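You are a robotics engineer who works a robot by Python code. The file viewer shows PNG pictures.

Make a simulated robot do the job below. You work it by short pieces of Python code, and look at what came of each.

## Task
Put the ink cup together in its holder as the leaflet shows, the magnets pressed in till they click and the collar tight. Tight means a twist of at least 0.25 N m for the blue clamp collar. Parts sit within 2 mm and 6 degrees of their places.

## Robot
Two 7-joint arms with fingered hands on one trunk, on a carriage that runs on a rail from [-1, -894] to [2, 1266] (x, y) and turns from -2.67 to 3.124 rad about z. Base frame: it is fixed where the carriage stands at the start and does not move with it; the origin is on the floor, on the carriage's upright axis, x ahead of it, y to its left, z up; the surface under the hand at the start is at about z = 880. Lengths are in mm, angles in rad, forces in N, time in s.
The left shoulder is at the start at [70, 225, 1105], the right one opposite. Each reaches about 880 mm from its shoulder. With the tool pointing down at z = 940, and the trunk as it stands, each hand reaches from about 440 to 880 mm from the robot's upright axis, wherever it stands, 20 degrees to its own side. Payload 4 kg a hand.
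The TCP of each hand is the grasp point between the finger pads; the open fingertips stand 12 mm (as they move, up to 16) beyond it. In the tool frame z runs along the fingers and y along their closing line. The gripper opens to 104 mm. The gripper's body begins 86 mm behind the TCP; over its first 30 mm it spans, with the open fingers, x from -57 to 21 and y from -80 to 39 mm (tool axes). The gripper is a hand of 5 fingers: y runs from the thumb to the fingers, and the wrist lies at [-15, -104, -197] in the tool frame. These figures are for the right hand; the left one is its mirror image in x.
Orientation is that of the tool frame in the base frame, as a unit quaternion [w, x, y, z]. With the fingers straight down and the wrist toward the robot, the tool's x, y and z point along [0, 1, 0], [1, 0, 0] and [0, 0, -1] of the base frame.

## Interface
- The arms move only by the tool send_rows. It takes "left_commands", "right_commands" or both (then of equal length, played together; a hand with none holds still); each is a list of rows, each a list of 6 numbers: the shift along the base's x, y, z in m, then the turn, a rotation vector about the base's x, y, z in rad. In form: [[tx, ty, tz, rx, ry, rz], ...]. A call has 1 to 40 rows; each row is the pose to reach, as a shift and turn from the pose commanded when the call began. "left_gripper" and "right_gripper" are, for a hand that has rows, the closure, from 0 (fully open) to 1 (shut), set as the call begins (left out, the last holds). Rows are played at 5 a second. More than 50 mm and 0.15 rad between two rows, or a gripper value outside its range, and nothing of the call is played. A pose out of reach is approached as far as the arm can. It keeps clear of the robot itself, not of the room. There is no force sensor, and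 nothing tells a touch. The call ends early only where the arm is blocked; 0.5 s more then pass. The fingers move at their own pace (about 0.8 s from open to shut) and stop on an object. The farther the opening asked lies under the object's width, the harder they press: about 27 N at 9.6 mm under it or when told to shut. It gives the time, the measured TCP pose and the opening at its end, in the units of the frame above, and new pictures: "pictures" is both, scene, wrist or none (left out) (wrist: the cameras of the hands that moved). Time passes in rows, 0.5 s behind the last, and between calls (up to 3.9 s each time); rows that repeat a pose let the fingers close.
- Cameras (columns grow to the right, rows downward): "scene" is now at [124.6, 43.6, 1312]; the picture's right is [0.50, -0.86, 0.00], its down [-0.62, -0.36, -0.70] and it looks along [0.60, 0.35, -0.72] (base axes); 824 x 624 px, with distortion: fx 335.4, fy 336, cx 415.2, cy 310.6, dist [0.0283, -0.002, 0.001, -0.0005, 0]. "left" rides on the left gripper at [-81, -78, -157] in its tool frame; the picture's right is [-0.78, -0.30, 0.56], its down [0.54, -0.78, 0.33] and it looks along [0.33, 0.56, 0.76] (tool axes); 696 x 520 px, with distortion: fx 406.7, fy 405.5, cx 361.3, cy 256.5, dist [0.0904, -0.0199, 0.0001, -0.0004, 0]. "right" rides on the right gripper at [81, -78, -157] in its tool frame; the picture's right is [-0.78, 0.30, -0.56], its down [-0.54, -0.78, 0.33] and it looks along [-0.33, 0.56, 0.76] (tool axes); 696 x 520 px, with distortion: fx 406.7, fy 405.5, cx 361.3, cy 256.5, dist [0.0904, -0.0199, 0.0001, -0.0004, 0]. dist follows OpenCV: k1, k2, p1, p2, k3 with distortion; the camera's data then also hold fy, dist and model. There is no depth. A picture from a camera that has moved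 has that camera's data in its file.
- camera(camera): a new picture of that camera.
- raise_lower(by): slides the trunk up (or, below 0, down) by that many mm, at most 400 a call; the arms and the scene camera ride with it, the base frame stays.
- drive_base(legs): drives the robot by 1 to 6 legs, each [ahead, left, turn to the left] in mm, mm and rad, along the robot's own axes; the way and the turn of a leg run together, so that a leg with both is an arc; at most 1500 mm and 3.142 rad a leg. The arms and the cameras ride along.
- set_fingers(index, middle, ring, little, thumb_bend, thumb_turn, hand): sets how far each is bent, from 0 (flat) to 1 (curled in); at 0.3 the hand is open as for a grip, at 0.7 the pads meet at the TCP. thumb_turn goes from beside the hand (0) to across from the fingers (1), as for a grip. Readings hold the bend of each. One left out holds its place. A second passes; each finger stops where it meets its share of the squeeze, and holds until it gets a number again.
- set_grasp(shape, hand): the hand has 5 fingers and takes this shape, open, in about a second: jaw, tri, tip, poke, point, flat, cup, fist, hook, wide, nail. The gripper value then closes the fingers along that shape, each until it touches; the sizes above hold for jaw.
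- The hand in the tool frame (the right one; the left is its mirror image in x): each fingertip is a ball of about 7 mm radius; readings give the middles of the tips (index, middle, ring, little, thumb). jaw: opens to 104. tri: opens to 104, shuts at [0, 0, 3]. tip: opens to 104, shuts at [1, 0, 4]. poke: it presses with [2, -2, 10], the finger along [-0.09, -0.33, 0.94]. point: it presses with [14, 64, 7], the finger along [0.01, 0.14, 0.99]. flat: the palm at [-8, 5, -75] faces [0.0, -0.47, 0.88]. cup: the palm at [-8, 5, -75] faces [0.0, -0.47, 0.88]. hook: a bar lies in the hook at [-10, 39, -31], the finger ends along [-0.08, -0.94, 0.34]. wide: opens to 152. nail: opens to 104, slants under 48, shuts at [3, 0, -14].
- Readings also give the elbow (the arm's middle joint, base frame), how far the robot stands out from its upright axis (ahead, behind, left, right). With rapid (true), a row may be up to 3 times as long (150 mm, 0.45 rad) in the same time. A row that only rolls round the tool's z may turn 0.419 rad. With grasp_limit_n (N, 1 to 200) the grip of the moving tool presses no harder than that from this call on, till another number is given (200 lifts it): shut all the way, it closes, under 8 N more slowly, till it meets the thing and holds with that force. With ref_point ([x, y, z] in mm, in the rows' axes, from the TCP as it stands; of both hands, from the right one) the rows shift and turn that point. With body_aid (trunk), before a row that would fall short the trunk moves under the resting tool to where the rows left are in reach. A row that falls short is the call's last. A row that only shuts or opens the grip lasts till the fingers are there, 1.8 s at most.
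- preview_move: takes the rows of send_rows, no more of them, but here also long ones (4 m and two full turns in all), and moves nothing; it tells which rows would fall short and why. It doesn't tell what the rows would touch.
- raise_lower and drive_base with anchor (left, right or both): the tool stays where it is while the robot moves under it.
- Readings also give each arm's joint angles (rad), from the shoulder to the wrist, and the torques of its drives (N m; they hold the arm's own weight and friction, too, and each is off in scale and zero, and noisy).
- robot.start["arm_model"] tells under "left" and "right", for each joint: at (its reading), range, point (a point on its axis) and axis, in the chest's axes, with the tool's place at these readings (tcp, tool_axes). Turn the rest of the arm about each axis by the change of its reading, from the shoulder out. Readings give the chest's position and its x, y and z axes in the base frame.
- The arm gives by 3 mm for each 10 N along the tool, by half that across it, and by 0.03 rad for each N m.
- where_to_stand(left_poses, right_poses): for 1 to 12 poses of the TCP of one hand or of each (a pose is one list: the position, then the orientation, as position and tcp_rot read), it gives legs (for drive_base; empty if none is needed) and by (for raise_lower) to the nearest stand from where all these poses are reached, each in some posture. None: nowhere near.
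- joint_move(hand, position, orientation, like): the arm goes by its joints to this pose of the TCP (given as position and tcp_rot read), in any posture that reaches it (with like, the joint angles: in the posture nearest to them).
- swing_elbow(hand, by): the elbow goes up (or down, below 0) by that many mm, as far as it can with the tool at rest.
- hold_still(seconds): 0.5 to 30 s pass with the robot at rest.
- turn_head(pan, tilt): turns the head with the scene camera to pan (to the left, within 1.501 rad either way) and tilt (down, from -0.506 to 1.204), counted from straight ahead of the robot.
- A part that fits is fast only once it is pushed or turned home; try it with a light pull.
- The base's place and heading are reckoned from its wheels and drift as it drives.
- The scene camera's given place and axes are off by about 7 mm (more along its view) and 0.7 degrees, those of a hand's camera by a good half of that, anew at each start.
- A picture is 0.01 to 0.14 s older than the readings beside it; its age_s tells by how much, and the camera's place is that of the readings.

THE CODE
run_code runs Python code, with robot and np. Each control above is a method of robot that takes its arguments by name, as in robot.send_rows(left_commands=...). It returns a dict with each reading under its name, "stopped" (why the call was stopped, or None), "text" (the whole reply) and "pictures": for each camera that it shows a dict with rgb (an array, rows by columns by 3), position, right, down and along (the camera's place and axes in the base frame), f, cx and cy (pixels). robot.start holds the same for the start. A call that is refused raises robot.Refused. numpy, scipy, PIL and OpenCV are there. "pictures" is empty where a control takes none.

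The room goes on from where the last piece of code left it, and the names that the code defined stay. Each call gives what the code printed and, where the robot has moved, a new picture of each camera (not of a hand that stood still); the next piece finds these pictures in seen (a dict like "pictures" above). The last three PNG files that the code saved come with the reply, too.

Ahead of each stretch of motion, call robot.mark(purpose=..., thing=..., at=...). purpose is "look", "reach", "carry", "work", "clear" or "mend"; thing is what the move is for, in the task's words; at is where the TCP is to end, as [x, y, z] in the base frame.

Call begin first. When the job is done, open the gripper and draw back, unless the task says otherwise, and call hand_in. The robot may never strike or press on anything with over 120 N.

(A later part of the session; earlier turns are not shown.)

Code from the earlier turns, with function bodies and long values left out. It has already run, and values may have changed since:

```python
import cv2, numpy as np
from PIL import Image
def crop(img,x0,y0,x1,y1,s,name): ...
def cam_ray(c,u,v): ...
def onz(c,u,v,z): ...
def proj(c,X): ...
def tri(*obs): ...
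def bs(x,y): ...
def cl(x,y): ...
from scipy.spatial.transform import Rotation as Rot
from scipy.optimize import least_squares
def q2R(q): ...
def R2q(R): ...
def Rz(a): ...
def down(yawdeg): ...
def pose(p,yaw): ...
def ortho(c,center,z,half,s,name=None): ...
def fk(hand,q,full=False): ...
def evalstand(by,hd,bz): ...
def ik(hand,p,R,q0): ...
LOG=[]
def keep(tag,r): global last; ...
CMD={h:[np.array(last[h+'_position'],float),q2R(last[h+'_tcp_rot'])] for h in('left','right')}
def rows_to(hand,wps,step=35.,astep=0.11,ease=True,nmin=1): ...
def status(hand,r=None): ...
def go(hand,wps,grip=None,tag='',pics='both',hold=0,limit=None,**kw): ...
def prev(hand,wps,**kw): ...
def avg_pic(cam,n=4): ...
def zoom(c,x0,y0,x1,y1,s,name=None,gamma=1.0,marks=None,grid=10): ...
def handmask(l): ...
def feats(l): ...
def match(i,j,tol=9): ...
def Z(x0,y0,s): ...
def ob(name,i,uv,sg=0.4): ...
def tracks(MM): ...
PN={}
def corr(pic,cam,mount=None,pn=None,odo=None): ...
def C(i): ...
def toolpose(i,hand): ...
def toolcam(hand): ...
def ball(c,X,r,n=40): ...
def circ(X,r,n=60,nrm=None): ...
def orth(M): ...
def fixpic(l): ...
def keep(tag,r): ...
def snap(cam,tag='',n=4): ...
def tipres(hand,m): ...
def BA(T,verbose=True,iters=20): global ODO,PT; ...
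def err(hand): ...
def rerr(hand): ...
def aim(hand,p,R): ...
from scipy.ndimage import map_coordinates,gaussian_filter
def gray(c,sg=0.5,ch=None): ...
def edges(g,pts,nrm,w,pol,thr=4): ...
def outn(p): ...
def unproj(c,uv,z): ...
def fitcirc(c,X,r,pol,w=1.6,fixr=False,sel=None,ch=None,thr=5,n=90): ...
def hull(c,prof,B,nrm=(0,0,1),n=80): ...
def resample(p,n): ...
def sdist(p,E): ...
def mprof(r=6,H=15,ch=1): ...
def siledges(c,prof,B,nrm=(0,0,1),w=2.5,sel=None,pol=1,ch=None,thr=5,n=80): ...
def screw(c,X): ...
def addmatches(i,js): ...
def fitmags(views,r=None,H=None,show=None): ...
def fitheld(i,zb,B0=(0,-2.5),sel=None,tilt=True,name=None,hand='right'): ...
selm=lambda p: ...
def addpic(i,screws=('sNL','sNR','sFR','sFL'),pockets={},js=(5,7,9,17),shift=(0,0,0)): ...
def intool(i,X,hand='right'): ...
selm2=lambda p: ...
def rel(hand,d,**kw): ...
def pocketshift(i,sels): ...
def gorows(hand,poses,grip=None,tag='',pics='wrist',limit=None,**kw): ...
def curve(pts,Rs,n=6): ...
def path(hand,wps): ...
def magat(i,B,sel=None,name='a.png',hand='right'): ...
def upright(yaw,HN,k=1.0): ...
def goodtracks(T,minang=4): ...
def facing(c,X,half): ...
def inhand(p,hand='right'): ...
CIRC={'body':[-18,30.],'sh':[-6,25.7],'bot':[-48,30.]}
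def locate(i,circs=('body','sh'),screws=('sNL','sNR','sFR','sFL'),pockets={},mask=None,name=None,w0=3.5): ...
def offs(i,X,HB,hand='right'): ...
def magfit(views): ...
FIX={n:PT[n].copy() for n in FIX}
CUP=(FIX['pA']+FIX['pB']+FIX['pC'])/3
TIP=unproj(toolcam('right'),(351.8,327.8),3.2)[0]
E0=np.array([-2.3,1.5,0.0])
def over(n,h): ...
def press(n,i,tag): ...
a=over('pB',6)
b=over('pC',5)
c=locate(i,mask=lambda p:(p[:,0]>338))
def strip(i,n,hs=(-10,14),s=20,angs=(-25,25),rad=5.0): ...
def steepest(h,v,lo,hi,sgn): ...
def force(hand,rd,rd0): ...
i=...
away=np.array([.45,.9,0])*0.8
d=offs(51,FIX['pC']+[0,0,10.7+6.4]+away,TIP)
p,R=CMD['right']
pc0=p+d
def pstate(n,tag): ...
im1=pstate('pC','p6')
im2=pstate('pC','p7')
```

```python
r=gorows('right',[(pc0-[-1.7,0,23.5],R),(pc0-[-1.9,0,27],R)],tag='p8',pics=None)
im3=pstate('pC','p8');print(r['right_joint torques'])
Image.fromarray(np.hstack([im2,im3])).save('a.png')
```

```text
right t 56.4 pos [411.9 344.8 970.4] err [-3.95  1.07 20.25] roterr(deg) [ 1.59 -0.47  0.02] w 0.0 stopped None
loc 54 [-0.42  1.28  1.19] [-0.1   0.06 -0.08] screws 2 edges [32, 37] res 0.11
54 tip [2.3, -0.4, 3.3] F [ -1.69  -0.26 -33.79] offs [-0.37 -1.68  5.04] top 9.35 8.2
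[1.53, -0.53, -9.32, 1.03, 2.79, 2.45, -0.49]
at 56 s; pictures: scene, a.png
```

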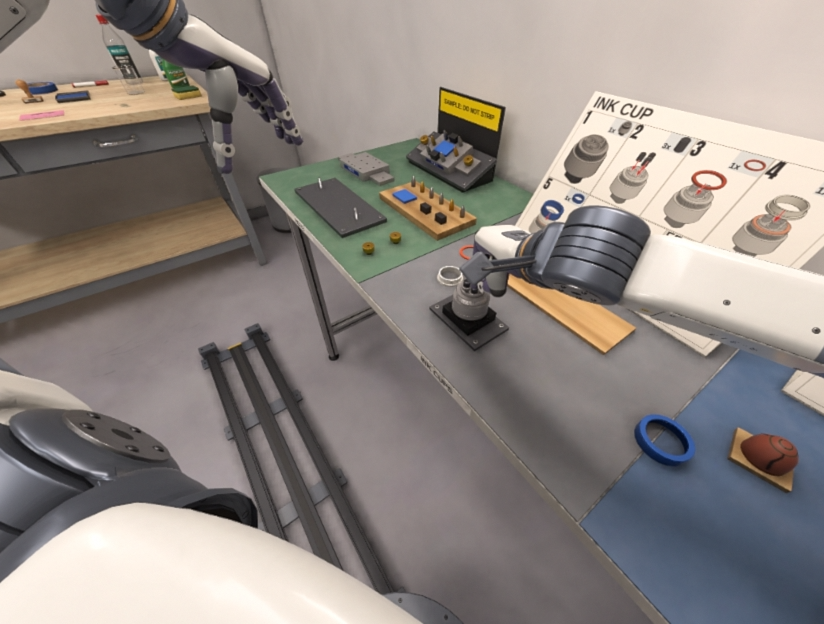

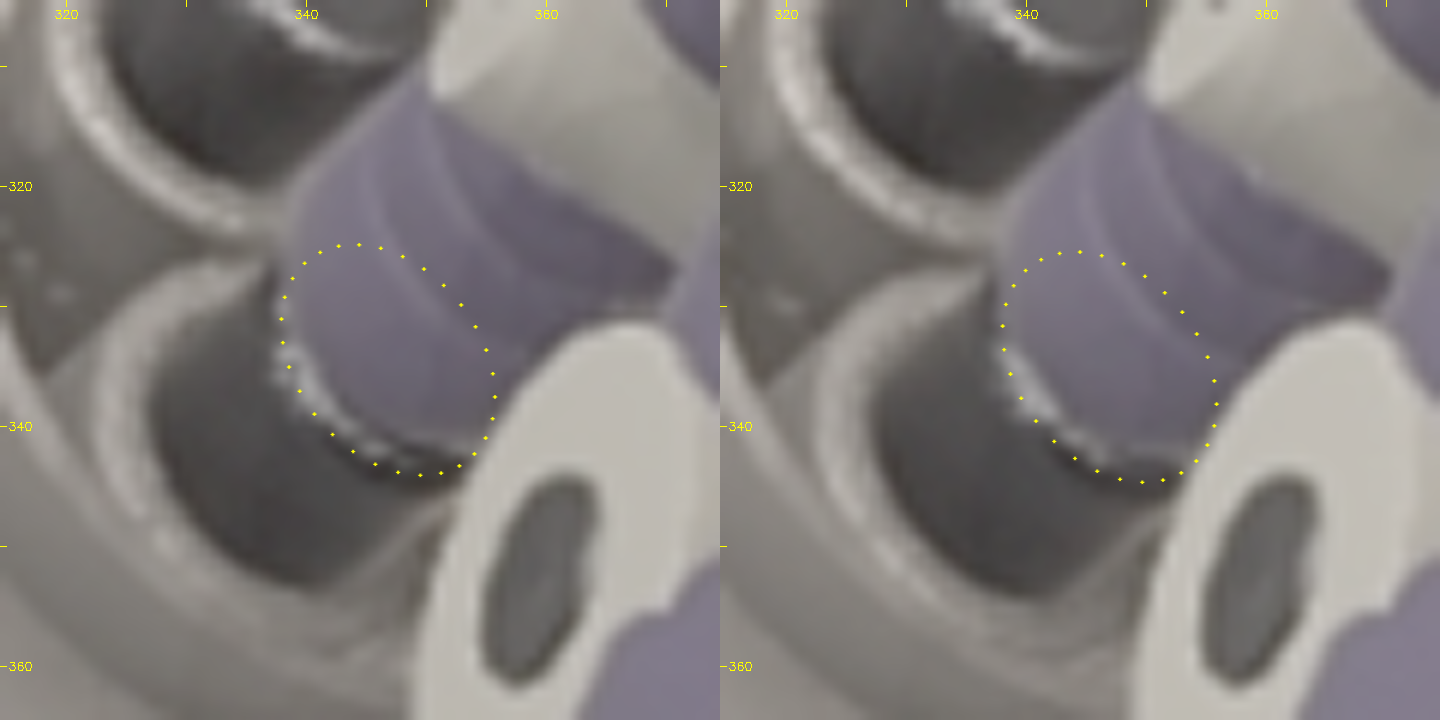

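```python
robot.mark(purpose='clear',thing='magnet',at=[428,355,992])
p,R=CMD['right'];a=over('pC',4);b=over('pA',12)
r=gorows('right',[(np.r_[p[:2]-[.6,0],p[2]+10],R),(np.r_[p[:2]-[1.3,0],p[2]+21],R),(a,R),(a*.5+b*.5+[0,0,1],R),(b,R),(b,R)],tag='p9',pics=None)
i=snap('right','p9',n=6);print(i);c=locate(i,mask=lambda p:(p[:,0]>338))
def topfit(i,n,h0=10,rad=4.9):
    c=C(i);X=FIX[n];out=[]
    for angs,rr,sg in(((-25,25),5.0,-1),((150,210),5.0,0)):
        h,v=strip(i,n,hs=(4,14),angs=angs,rad=rr);d=np.gradient(gaussian_filter(v,3),h);d=-d if sg else np.abs(d);m=(h>7)&(h<13);out.append(round(h[m][d[m].argmax()],2))
    return out
for k in (46,i): print(k,[(n,topfit(k,n)) for n in('pA','pB','pC')])
def ortho_top(k,h):
    c=C(k);return ortho(dict(c,rgb=(255*(c['rgb']/255.)**.55).astype(np.uint8)),CUP[:2],CUP[2]+h,22,15)
ims=[]
for k,h in((46,10.5),(i,9.1)):
    im=np.ascontiguousarray(ortho_top(k,h))
    for n in('pA','pB','pC'):
        for q in circ(FIX[n],5,30): cv2.circle(im,(int((CUP[1]+22-q[1])*15),int((CUP[0]+22-q[0])*15)),1,(255,255,0),-1)
    ims.append(im)
Image.fromarray(np.hstack(ims)).save('a.png')
```

```text
right t 57.8 pos [427.3 352.8 989.6] err [-2.05  1.75  0.55] roterr(deg) [ 0.11 -0.19  0.08] w 0.0 stopped None
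55
loc 55 [-0.91  0.85 -0.54] [-0.04  0.03 -0.08] screws 3 edges [46, 49] res 0.11
46 [('pA', [np.float64(10.95), np.float64(10.3)]), ('pB', [np.float64(11.6), np.float64(10.45)]), ('pC', [np.float64(11.45), np.float64(10.0)])]
55 [('pA', [np.float64(10.1), np.float64(9.15)]), ('pB', [np.float64(10.3), np.float64(9.3)]), ('pC', [np.float64(10.3), np.float64(8.85)])]
at 58 s; pictures: scene, right, a.png
```

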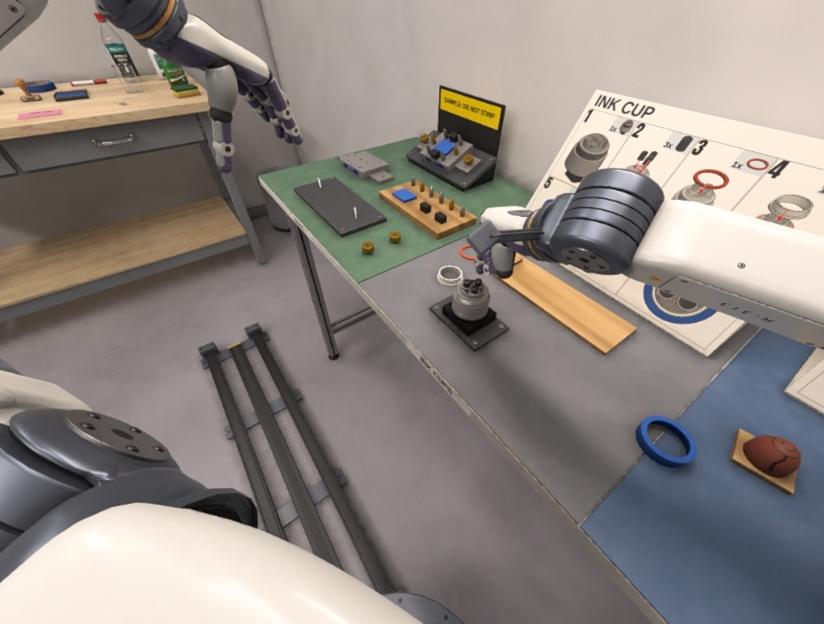

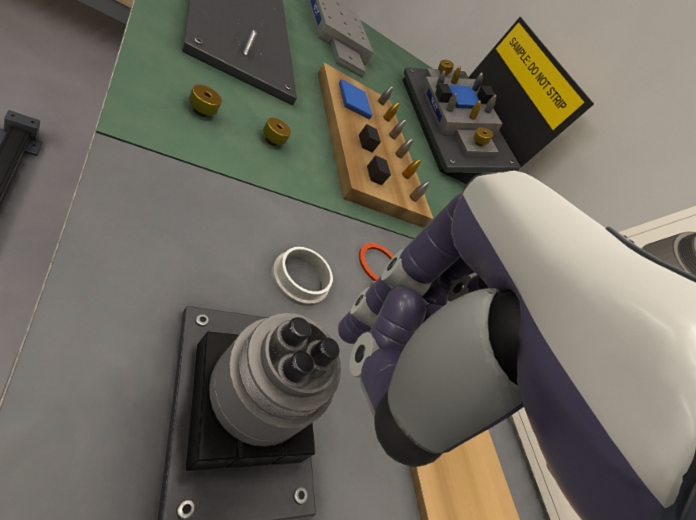

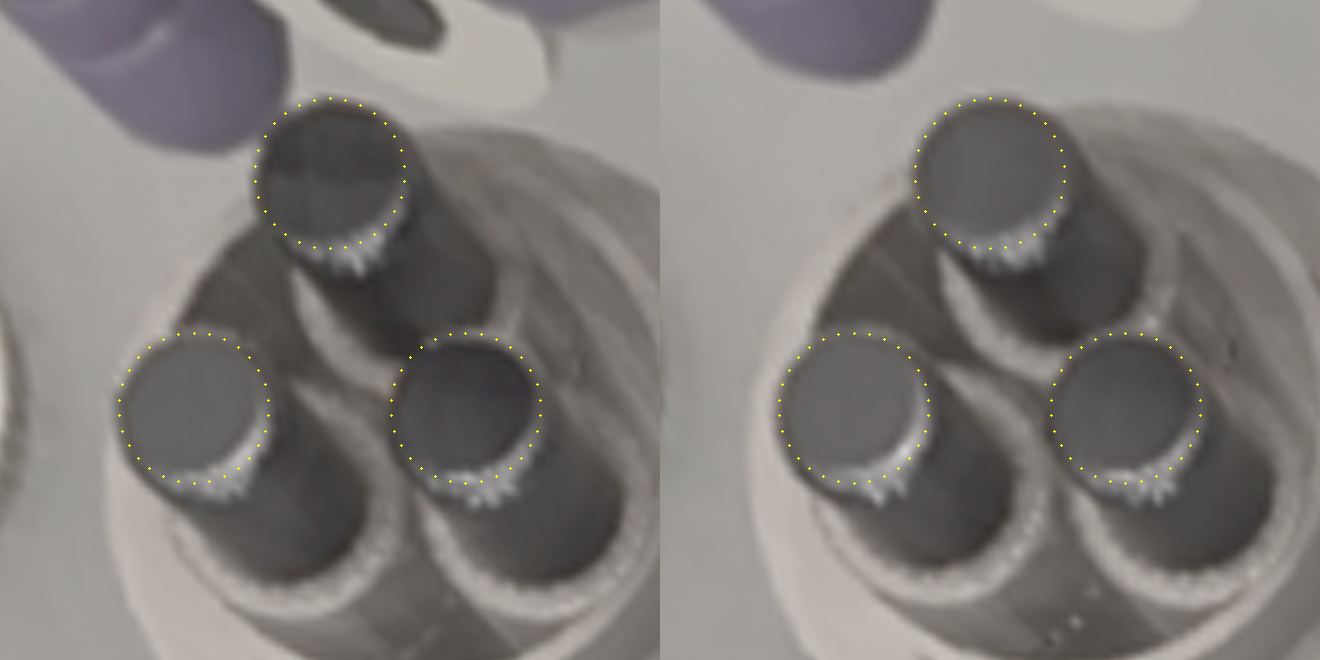

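```python
robot.mark(purpose='reach',thing='magnet',at=[425,356,967])
r=keep('tip2',robot.set_grasp(shape='tip',hand='right'))
Rg=down(90);HBp=np.array([0.2,-1.7,10.3]);E0=np.array([-2.8,2.0,-0.3])
tg=FIX['pA']-Rg@HBp
r=go('right',path('right',[(tg-E0+[0,0,25],down(86)),(tg-E0+[0,0,12],Rg)]),grip=0.79,tag='q0',step=10,pics=None,hold=2)
i=snap('right','q0');c=locate(i);d=offs(i,FIX['pA'],HBp);print(i,d,r['right_fingertips'])
```

```text
right t 60.8 pos [425.4 355.5 978.7] err [-1.93  0.52 -0.54] roterr(deg) [ 0.23  0.11 -0.11] w 22.8 stopped None
loc 56 [-1.46  1.44 -0.01] [-0.09 -0.06 -0.02] screws 3 edges [49, 49] res 0.11
56 [  0.6    0.04 -11.75] [[-0.2, 18.2, 4.5], [-8.3, -3.8, -47.4], [-25.0, -6.2, -55.3], [-35.8, -8.5, -61.9], [1.1, -19.1, 2.7]]
at 61 s; pictures: scene, right
```

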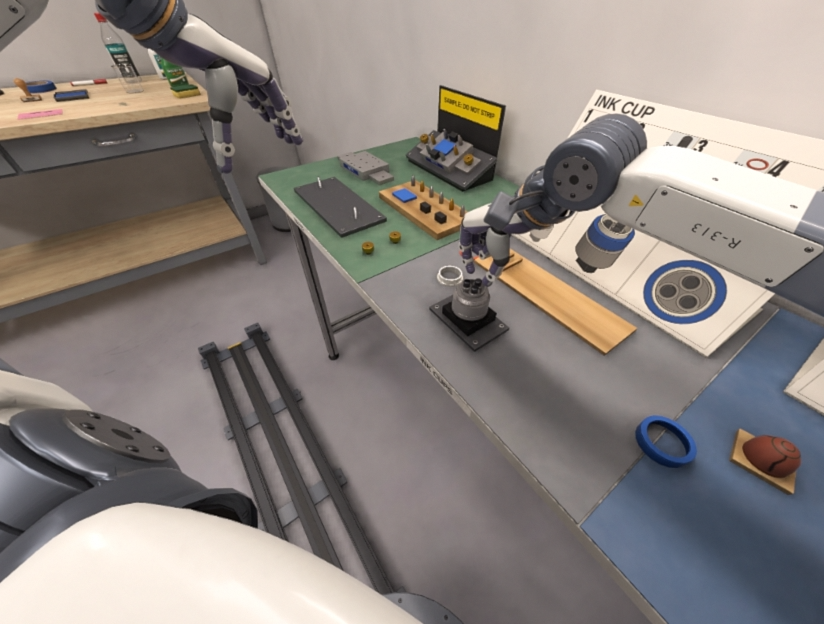

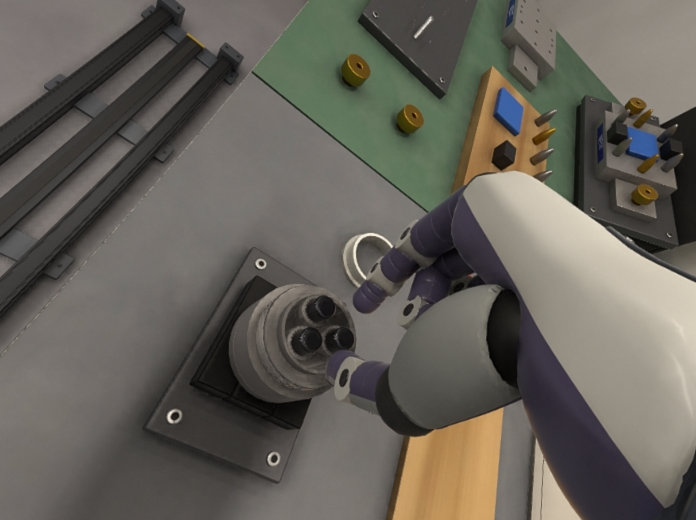

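```python
p,R=CMD['right']
r=gorows('right',[(p+d*[.8,.8,.4],R),(p+d*[1,1,.8],R),(p+d,R)],tag='q1',pics=None)
r=gorows('right',[tuple(CMD['right'])]*2,grip=1,limit=8,tag='q2',pics=None);rd0=dict(last)
i1=snap('right','q2');c=locate(i1);print(offs(i1,FIX['pA'],HBp))
robot.mark(purpose='work',thing='magnet',at=[425,356,970])
p,R=CMD['right']
r=gorows('right',[(p+[0,0,1.5],R),(p+[0,0,3.2],R)],tag='q3',pics=None);print('F',force('right',last,rd0))
i2=snap('right','q3');c=locate(i2);print(offs(i2,FIX['pA'],HBp))
Image.fromarray(np.hstack([zoom(C(k),300,285,380,365,9,gamma=.5,marks=[(proj(C(k),circ(FIX[n]+[0,0,9.3],4.8,24)),(255,255,0)) for n in('pA','pB','pC')]) for k in(i1,i2)])).save('a.png')
```

```text
right t 61.8 pos [425.2 357.4 967. ] err [-2.73  2.38 -0.49] roterr(deg) [ 0.23  0.11 -0.11] w 23.6 stopped None
right t 63.1 pos [425.5 357.6 967.1] err [-2.43  2.58 -0.39] roterr(deg) [ 0.23  0.11 -0.11] w 16.8 stopped None
loc 57 [-0.1  -0.13 -0.13] [-0.13  0.17 -0.09] screws 3 edges [48, 48] res 0.11
[-0.82 -0.51 -0.04]
right t 63.8 pos [425.1 355.  969. ] err [-2.83 -0.02 -1.69] roterr(deg) [ 0.11  0.11 -0.11] w 18.4 stopped None
F [0.6  0.36 2.78]
loc 58 [-0.27  2.17 -0.25] [-0.02 -0.21 -0.06] screws 3 edges [47, 49] res 0.18
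[-0.33 -0.21 -1.81]
at 64 s; pictures: scene, right, a.png
```

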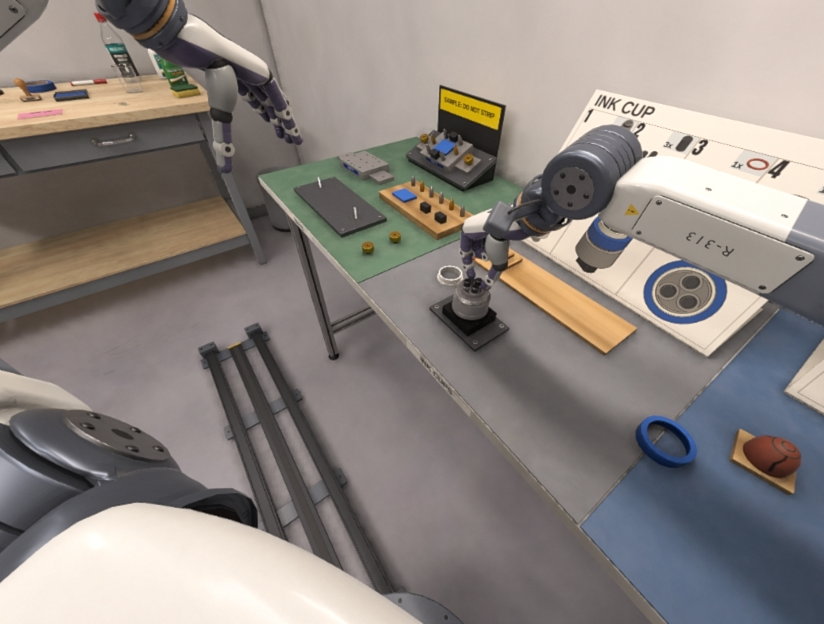

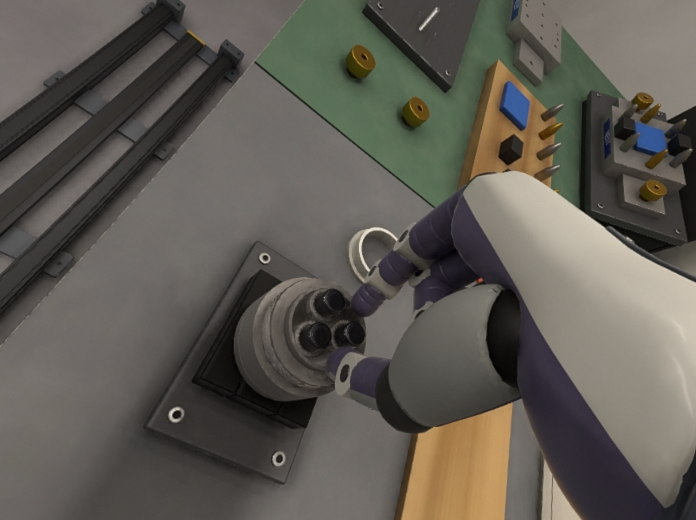

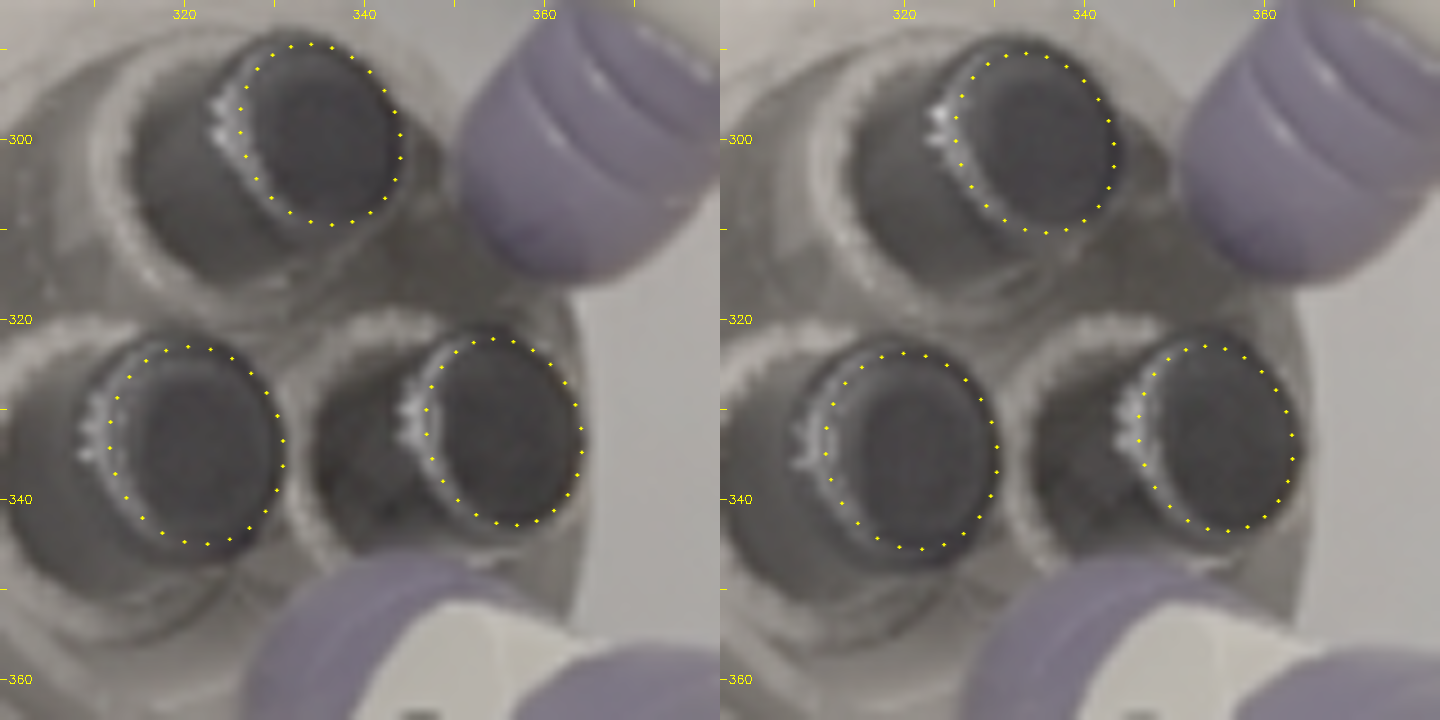

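```python
def cupshift(i):
    PN.pop(i,None);c=locate(i,circs=());o={}
    for k in ('bot','body','sh'):
        dz,rr=CIRC[k];f=facing(c,CUP,75);X,r,e,q=fitcirc(c,CUP+[0,0,dz],rr,-1,w=3 if k!='sh' else 2.2,fixr=True,sel=lambda p,a:f(p,a)&~inhand(p),thr=4,n=120);o[k]=(X-CUP)[:2]
    print(i,o)
for k in (45,56,57,58): cupshift(k)
Image.fromarray(np.hstack([zoom(C(k),180,250,400,470,4,gamma=.5) for k in(i1,i2)])).save('a.png')
print(LOG[57]['rd']['right_fingertips'],LOG[58]['rd']['right_fingertips'],LOG[58]['rd']['right_bend'])
```

```text
loc 45 [-0.92  0.47 -0.4 ] [-0.    0.02 -0.  ] screws 3 edges [] res 0.11
45 {'bot': array([-0., -0.]), 'body': array([0.05, 0.07]), 'sh': array([0.1, 0. ])}
loc 56 [-1.31  1.1   0.14] [ 0.06 -0.04 -0.11] screws 4 edges [] res 0.58
56 {'bot': array([ 0.13, -0.19]), 'body': array([ 0.17, -0.17]), 'sh': array([ 0.2 , -0.26])}
loc 57 [-0.29 -0.39 -0.07] [ 0.04  0.03 -0.07] screws 3 edges [] res 0.13
57 {'bot': array([-0.22, -0.23]), 'body': array([-0.18, -0.17]), 'sh': array([-0.16, -0.26])}
loc 58 [ 0.04  2.01 -0.08] [ 0.05  0.01 -0.05] screws 3 edges [] res 0.04
58 {'bot': array([0.52, 0.11]), 'body': array([ 0.34, -0.02]), 'sh': array([ 0.29, -0.11])}
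[[1.1, 14.8, 4.4], [-8.7, -1.9, -53.5], [-25.5, -7.3, -60.3], [-36.2, -6.7, -67.1], [-0.9, -16.7, 3.4]] [[1.1, 14.8, 4.4], [-9.6, -1.9, -58.3], [-24.6, -6.2, -64.1], [-36.7, -6.0, -70.3], [-0.9, -16.7, 3.4]] [0.63, 1.0, 1.0, 1.0, 0.63, 1.0]
at 64 s; pictures: a.png
```

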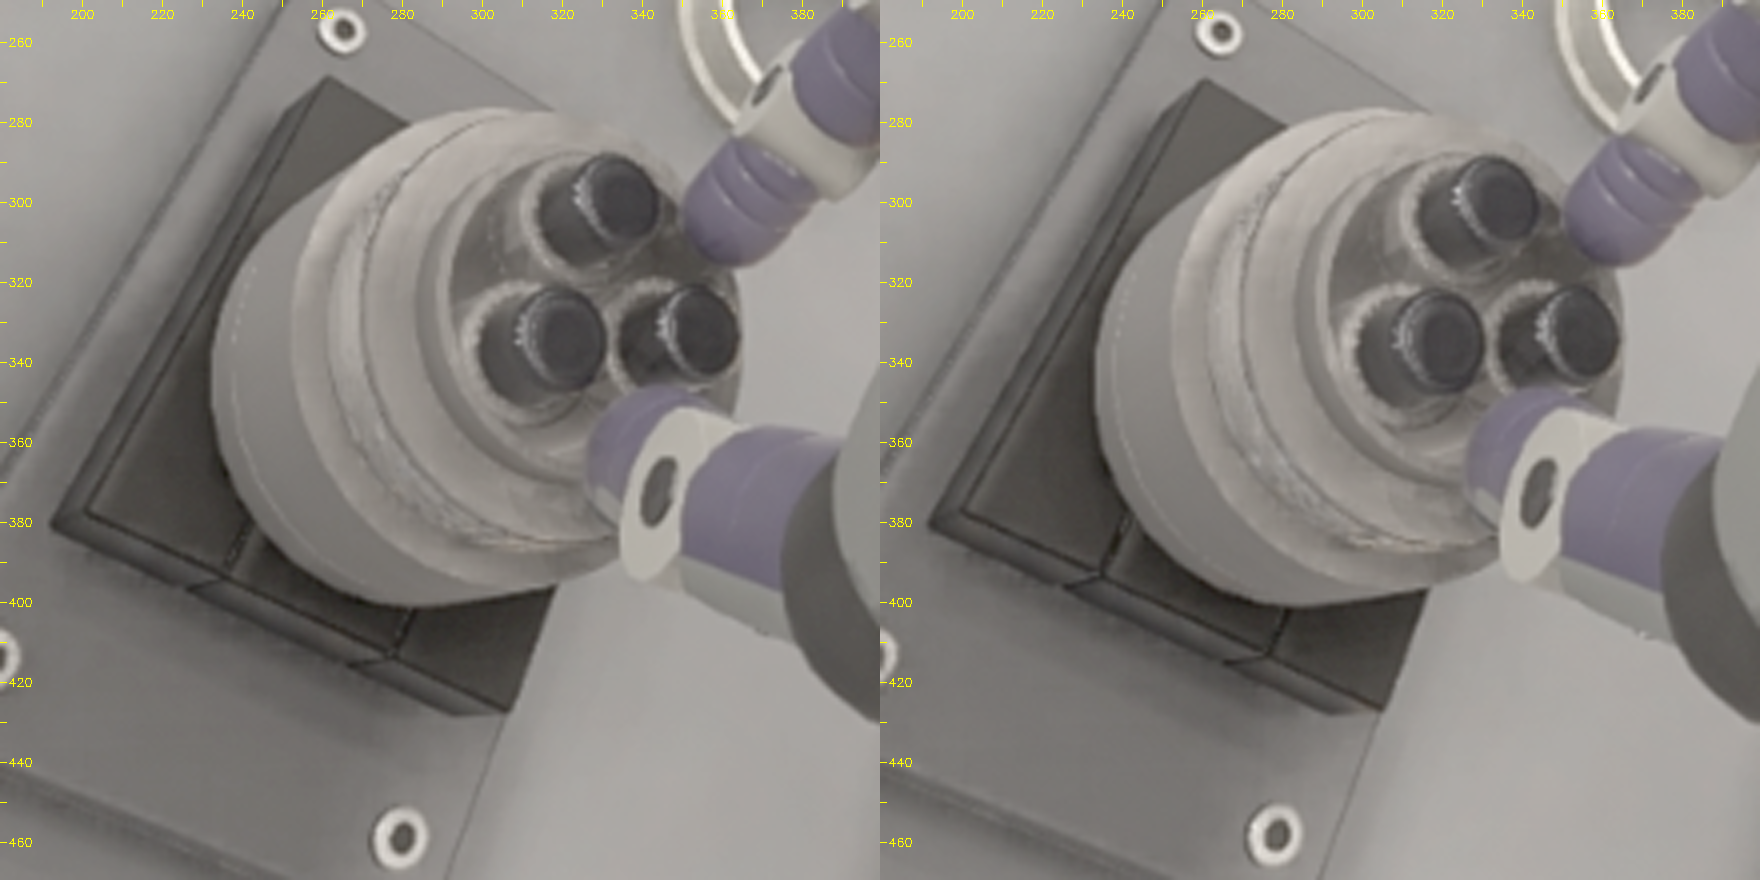

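```python
robot.mark(purpose='mend',thing='magnet',at=[425,356,968.5])
p,R=CMD['right']
r=gorows('right',[(p+[-.3,-.3,-1.6],R)]*3,grip=0.79,tag='q4',pics=None)
i=snap('right','q4');c=locate(i);print(offs(i,FIX['pA'],HBp),intool(i,FIX['pA']));cupshift(i)
```

```text
right t 64.9 pos [425.9 354.8 968.8] err [-1.73  0.08 -0.29] roterr(deg) [ 0.23  0.11 -0.11] w 22.1 stopped None
loc 59 [-1.43  1.98  0.67] [-0.39 -0.06 -0.14] screws 3 edges [47, 49] res 0.12
[ 0.07  0.25 -2.54] [ 0.13 -1.46 12.84]
loc 59 [-1.2   1.37  0.49] [ 0.05  0.03 -0.07] screws 3 edges [] res 0.06
59 {'bot': array([ 0.12, -0.57]), 'body': array([ 0.13, -0.52]), 'sh': array([ 0.2 , -0.63])}
at 65 s; pictures: scene, right
```

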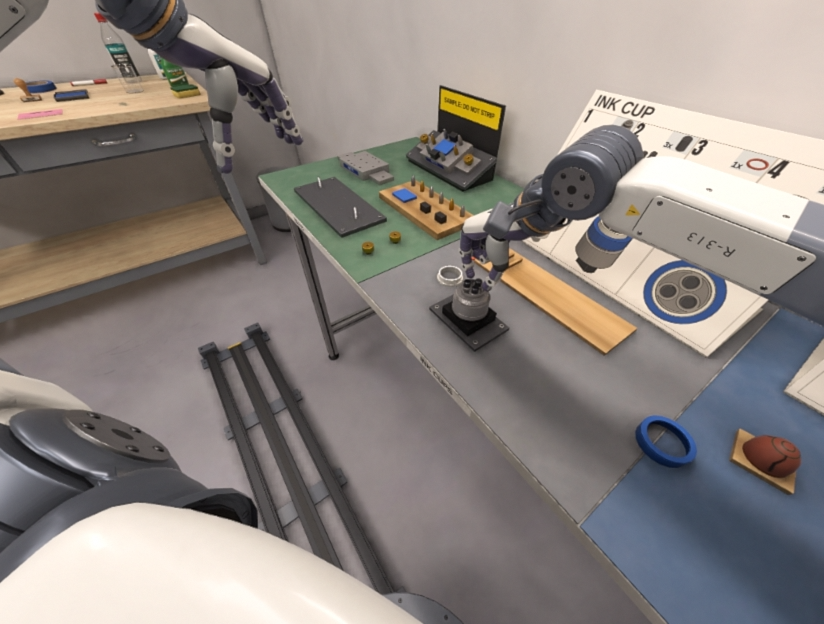

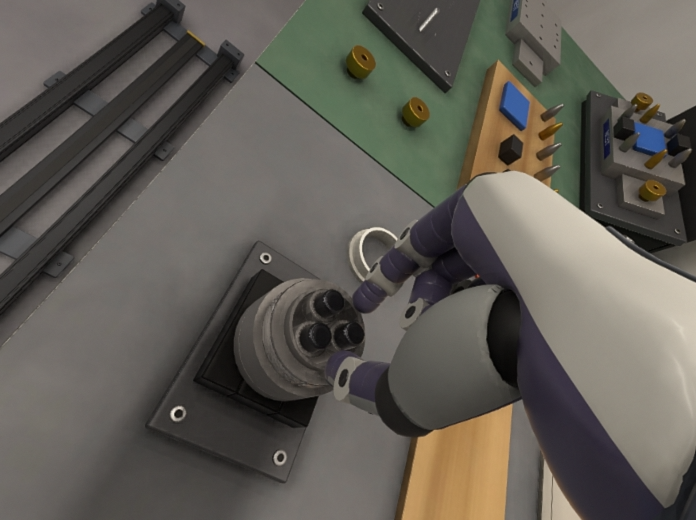

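```python
robot.mark(purpose='work',thing='magnet',at=[425,355,971])
p,R=CMD['right']
r=gorows('right',[(p+[0,0,-.6],R)]*2,grip=1,limit=8,tag='q5',pics=None);rd0=dict(last)
i1=snap('right','q5');c=locate(i1);print(intool(i1,FIX['pA']),r['right_fingertips'])
if r['right_gripper_width']<14:
    p,R=CMD['right']
    r=gorows('right',[(p+[0,0,1.5],R),(p+[0,0,3.2],R)],tag='q6',pics=None);print('F',force('right',last,rd0))
i2=snap('right','q6');c=locate(i2);print(intool(i2,FIX['pA']))
Image.fromarray(np.hstack([zoom(C(k),300,285,380,365,9,gamma=.5,marks=[(proj(C(k),circ(FIX[n]+[0,0,9.3],4.8,24)),(255,255,0)) for n in('pA','pB','pC')]) for k in(i1,i2)])).save('a.png')
cupshift(i1);cupshift(i2)
```

```text
right t 66.2 pos [425.7 355.1 967.2] err [-1.93  0.38 -1.29] roterr(deg) [ 0.23  0.11 -0.11] w 9.5 stopped None
loc 60 [-1.38  1.69  1.02] [-0.48 -0.05 -0.18] screws 3 edges [48, 49] res 0.1
[-0.03 -1.45 11.58] [[2.4, 9.7, 4.3], [-7.9, -4.5, -51.1], [-23.6, -6.2, -59.4], [-36.1, -7.6, -64.5], [0.7, -12.3, 2.0]]
right t 67.1 pos [424.  355.8 972.8] err [-3.63  1.08  1.11] roterr(deg) [ 0.34  0.   -0.11] w 8.6 stopped None
F [ 1.46 -0.5  -3.03]
loc 61 [-0.76  1.63  0.06] [-0.47  0.01 -0.12] screws 3 edges [49, 50] res 0.17
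[-1.1  -2.09 16.23]
loc 60 [-1.15  0.99  0.81] [ 0.03  0.03 -0.1 ] screws 3 edges [] res 0.1
60 {'bot': array([ 0.12, -0.62]), 'body': array([ 0.14, -0.61]), 'sh': array([ 0.19, -0.73])}
loc 61 [-0.63  0.88 -0.11] [ 0.04  0.04 -0.03] screws 3 edges [] res 0.06
61 {'bot': array([-0.05, -0.64]), 'body': array([ 0.04, -0.6 ]), 'sh': array([ 0.1, -0.7])}
at 67 s; pictures: scene, right, a.png
```

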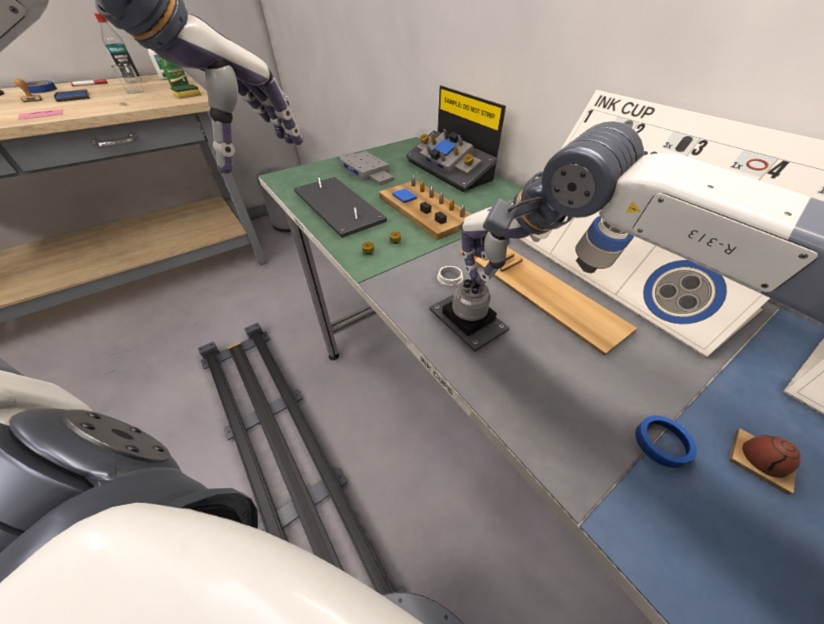

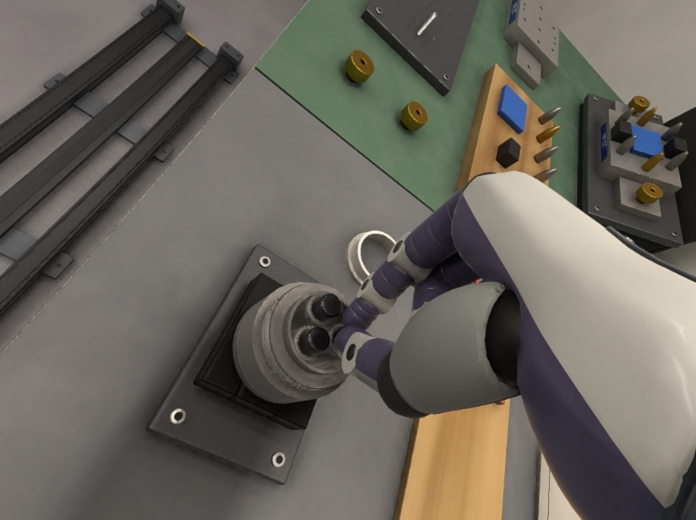

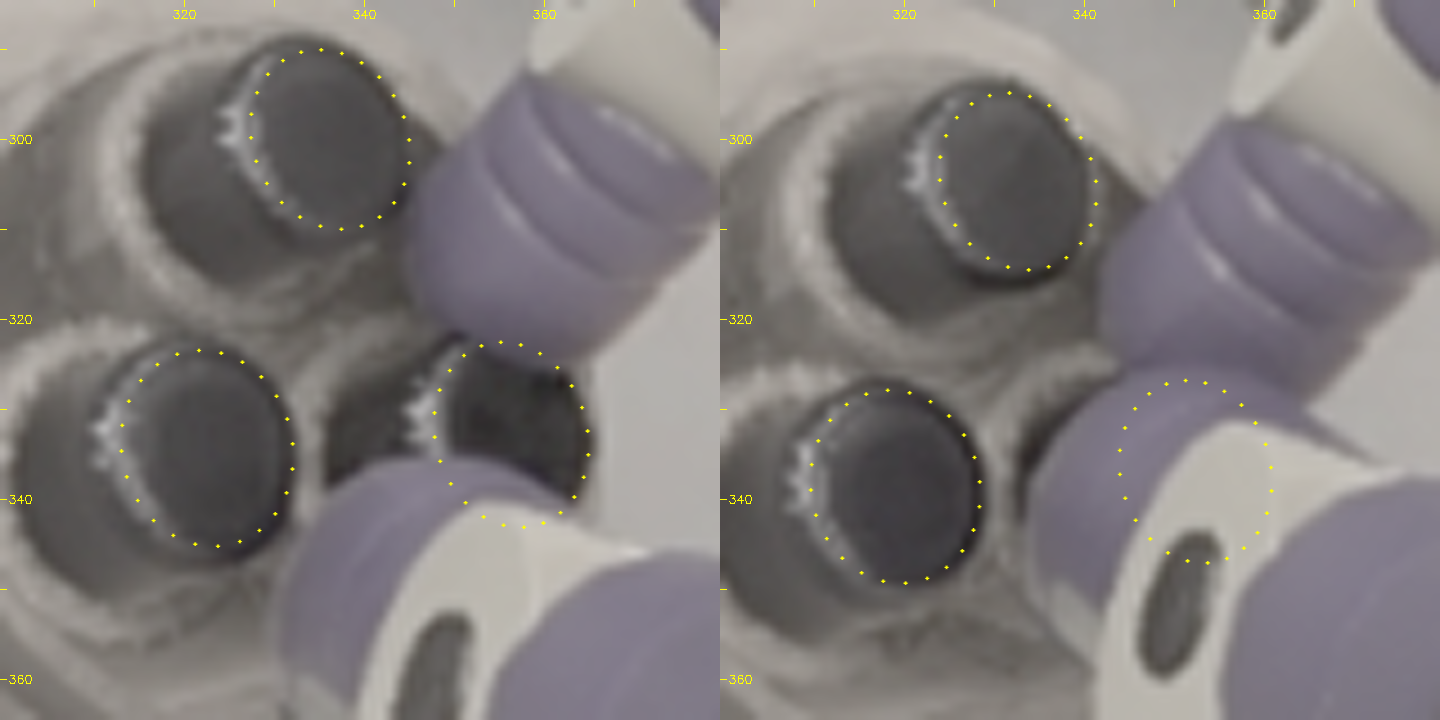

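```python
robot.mark(purpose='clear',thing='magnet',at=[430,190,1005])
p,R=CMD['right']
r=go('right',path('right',[(p+[0,0,32],R),((432,190,1005),down(60))]),grip=0.3,tag='w1',step=30,pics=None)
iw=snap('right','w1');print(iw)
cw=locate(iw,mask=lambda p:p[:,0]>400);cupshift(iw)
print([(n,topfit(iw,n)) for n in('pA','pB','pC')])
ims=[];ims2=[]
for k in (20,34,7,55):
    c=C(k);u=proj(c,[552,499,882])[0].astype(int);ims.append(zoom(c,u[0]-42,max(0,u[1]-42),u[0]+42,max(0,u[1]-42)+84,5,gamma=.8))
    u=proj(c,[459,460,888])[0].astype(int);ims2.append(zoom(c,u[0]-52,u[1]-52,u[0]+53,u[1]+53,4,gamma=1))
Image.fromarray(np.vstack([np.hstack(ims),np.hstack(ims2)])).save('a.png')
u=proj(cw,CUP)[0].astype(int);zoom(cw,u[0]-60,u[1]-50,u[0]+60,u[1]+70,8,'b.png',gamma=.6)
```

```text
right t 69.2 pos [ 431.2  191.  1004.6] err [-0.8  1.  -0.4] roterr(deg) [ 0.22 -0.06 -0.16] w 69.3 stopped None
62
loc 62 [-1.09  0.05  0.14] [-0.    0.03 -0.09] screws 3 edges [49, 50] res 0.15
loc 62 [-1.02 -0.21 -0.05] [ 0.07  0.07 -0.1 ] screws 3 edges [] res 0.19
62 {'bot': array([-0.01, -0.17]), 'body': array([ 0.01, -0.23]), 'sh': array([ 0.11, -0.16])}
[('pA', [np.float64(10.15), np.float64(9.15)]), ('pB', [np.float64(9.7), np.float64(9.15)]), ('pC', [np.float64(9.8), np.float64(9.0)])]
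at 69 s; pictures: scene, right, a.png, b.png
```

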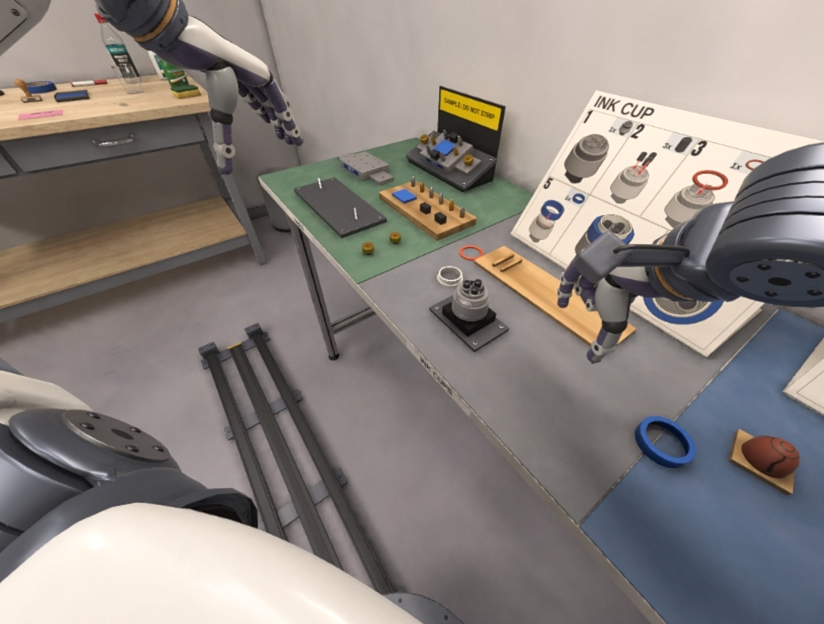

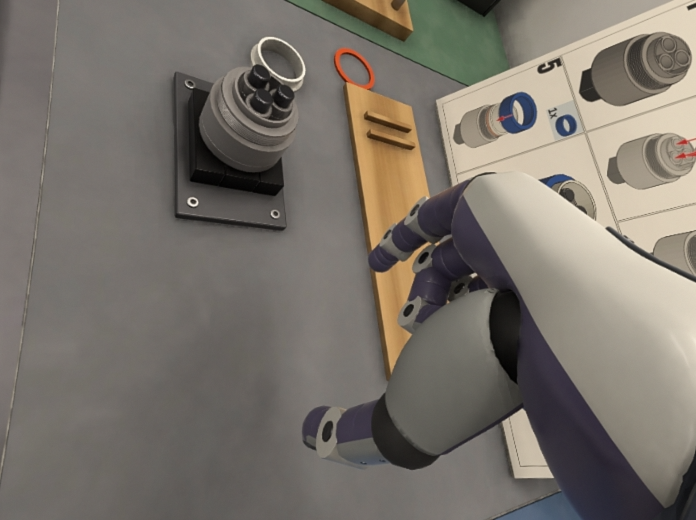

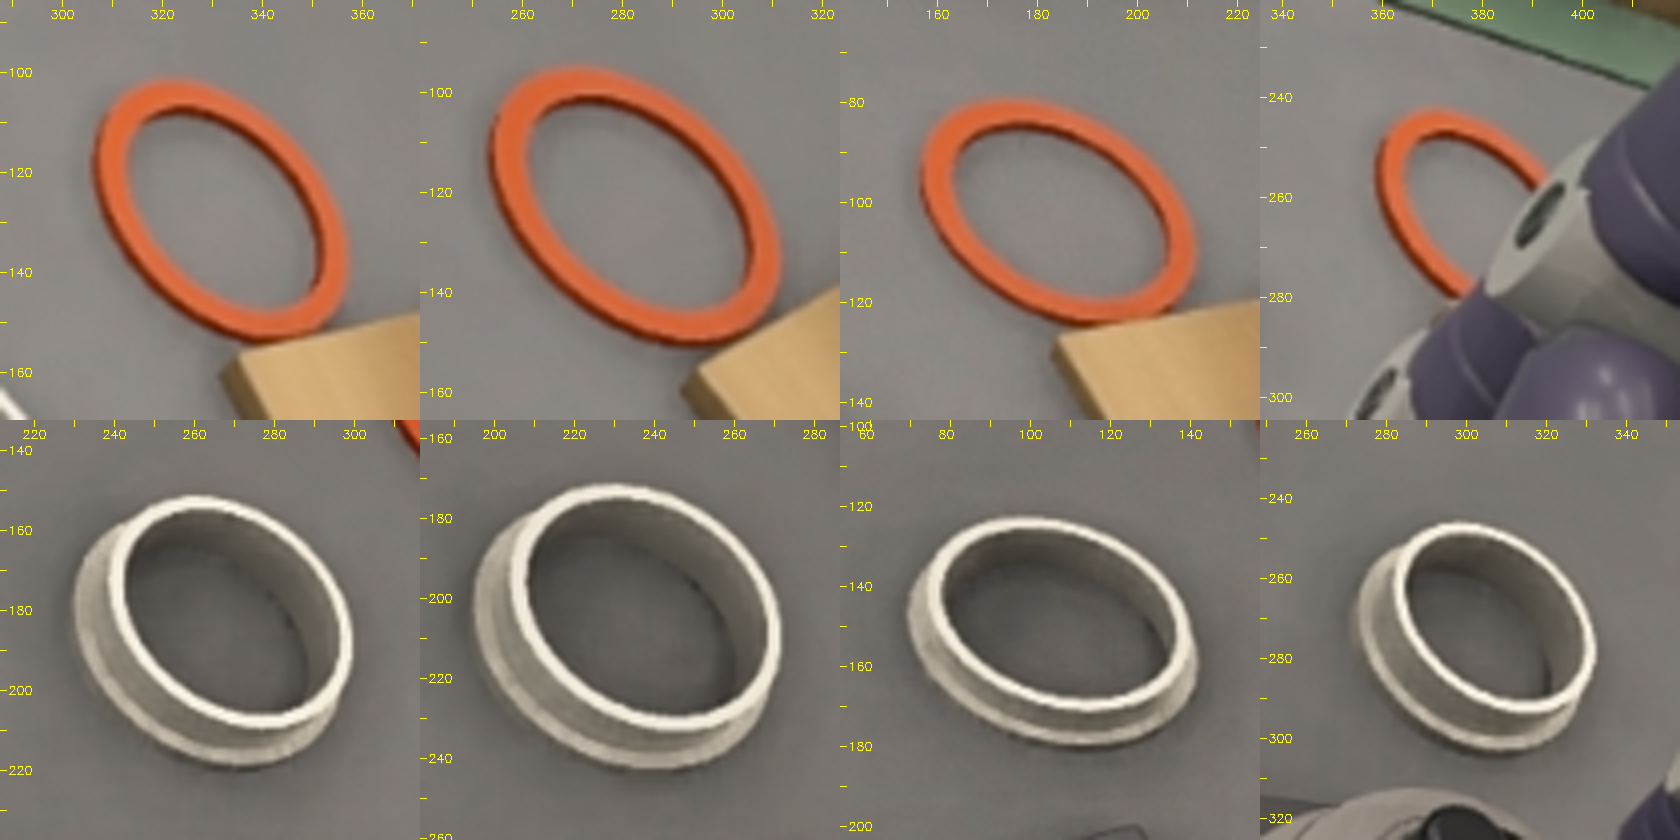

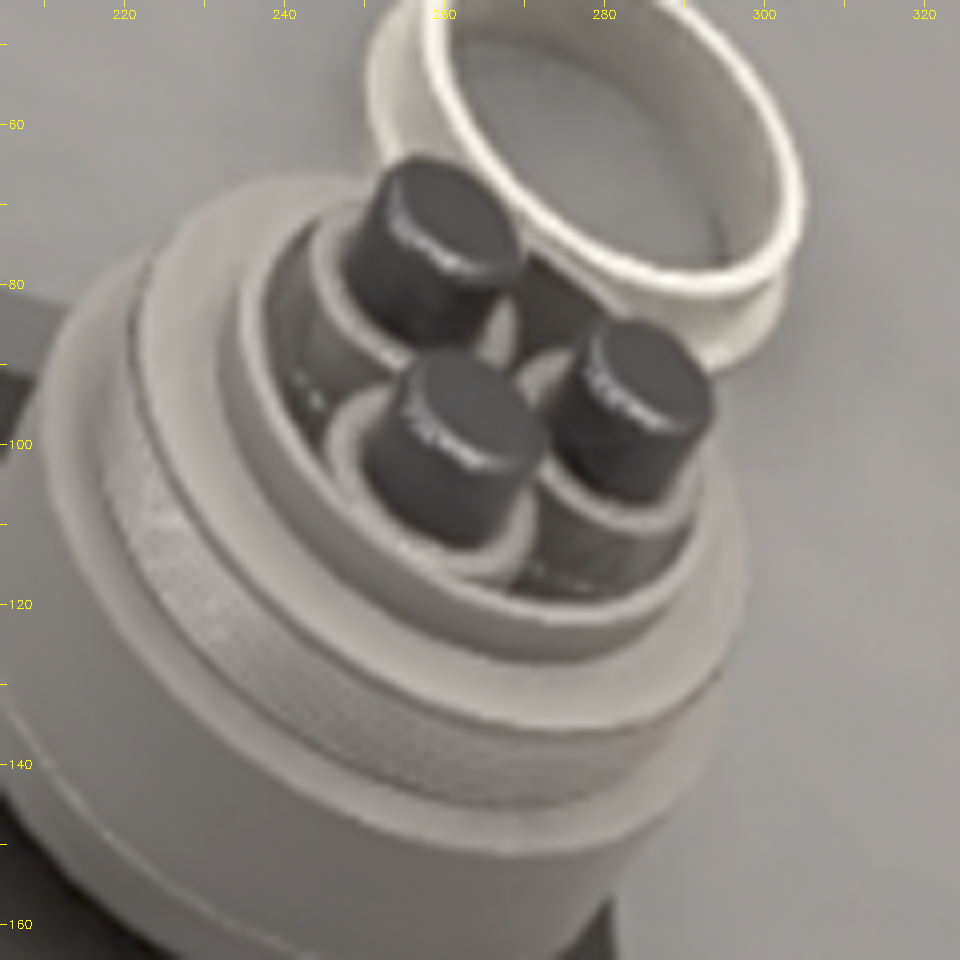

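```python
def fitcircle3d(views,X,r,pol,ch=None,w=2.5,thr=8,side=None,mask=None):
    v=np.r_[X,r].astype(float);CC={i:C(i) for i in views};G={i:gray(CC[i],ch=ch) for i in views}
    for it in range(3):
        E={}
        for i in views:
            p=proj(CC[i],circ(v[:3],v[3],90));e,ok=edges(G[i],p,outn(p),(w,2,1.4)[it],pol,thr)
            if side is not None:
                f=facing(CC[i],v,side[1])(p,np.arange(90)*4.);ok&=f if side[0]=='near' else ~f
            if mask is not None: ok&=~mask(p,i)
            if ok.sum()>3:E[i]=e[ok]
        s=least_squares(lambda v:np.concatenate([np.linalg.norm(unproj(CC[i],e,v[2])[:,:2]-v[:2],axis=1)-v[3] for i,e in E.items()]),v,loss='cauchy',f_scale=.25);v=s.x
    print(v,{i:len(e) for i,e in E.items()},round(np.median(np.abs(s.fun)),2));return v
vs=(2,4,5,7,20,22,26,34,41,62)
print('seal outer top');so=fitcircle3d(vs,(553,499.5,883),25.7,-1,ch=(1,0,-.5),w=4)
print('seal inner top');si=fitcircle3d(vs,so[:3],20.4,1,ch=(1,0,-.5))
print('seal outer bottom');sb=fitcircle3d((7,20,22,26,34,41,62,4),so[:3]-[0,0,2],so[3],1,ch=(0,.5,.5),side=('near',60),w=1.5)
vs=(2,4,7,20,22,26,34,55,46,17)
print('ring top outer');ro=fitcircle3d(vs,(459.5,460,895),23,-1,w=4)
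print('ring top inner');ri=fitcircle3d(vs,ro[:3],20.4,1)
print('flange');rf=fitcircle3d(vs,ro[:3]-[0,0,12],25.5,-1,side=('near',70),w=3)
print('inner bottom');rb=fitcircle3d((20,22,26,34,55,46,7,4),ro[:3]-[0,0,14],20.4,1,side=('far',120),w=2,thr=4)
ims=[]
for k in (20,34,2,4):
    c=C(k);u=proj(c,ro[:3]-[0,0,7])[0].astype(int);ims.append(zoom(c,u[0]-48,u[1]-48,u[0]+48,u[1]+48,6,marks=[(proj(c,circ(v[:3],v[3],30)),col) for v,col in((ro,(255,0,0)),(rf,(0,255,0)),(rb,(0,255,255)))]))
Image.fromarray(np.vstack([np.hstack(ims[:2]),np.hstack(ims[2:])])).save('a.png')
```

```text
seal outer top
[554.18 499.14 883.28  25.52] {2: 90, 4: 69, 5: 90, 7: 90, 20: 90, 22: 90, 26: 90, 34: 90, 41: 77, 62: 81} 0.13
seal inner top
[554.15 499.11 883.26  20.2 ] {2: 90, 4: 68, 5: 90, 7: 90, 20: 90, 22: 90, 26: 90, 34: 90, 41: 90, 62: 90} 0.15
seal outer bottom
[553.74 498.91 881.11  25.51] {7: 30, 20: 30, 22: 30, 26: 30, 34: 29, 41: 16, 62: 17, 4: 30} 0.12
ring top outer
[461.33 460.45 894.41  22.81] {2: 82, 4: 62, 7: 89, 20: 87, 22: 88, 26: 88, 34: 89, 55: 89, 46: 89, 17: 79} 0.09
ring top inner
[461.3  460.45 894.41  20.3 ] {2: 90, 4: 58, 7: 90, 20: 90, 22: 90, 26: 90, 34: 90, 55: 90, 46: 90, 17: 90} 0.08
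flange
[461.2  460.37 884.44  25.43] {2: 35, 4: 30, 7: 35, 20: 35, 22: 35, 26: 35, 34: 35, 55: 35, 46: 35, 17: 35} 0.08
inner bottom
[458.61 460.17 881.59  22.3 ] {20: 15, 22: 15, 26: 11, 34: 18, 55: 13, 46: 15, 7: 11, 4: 27} 0.2
at 69 s; pictures: a.png
```

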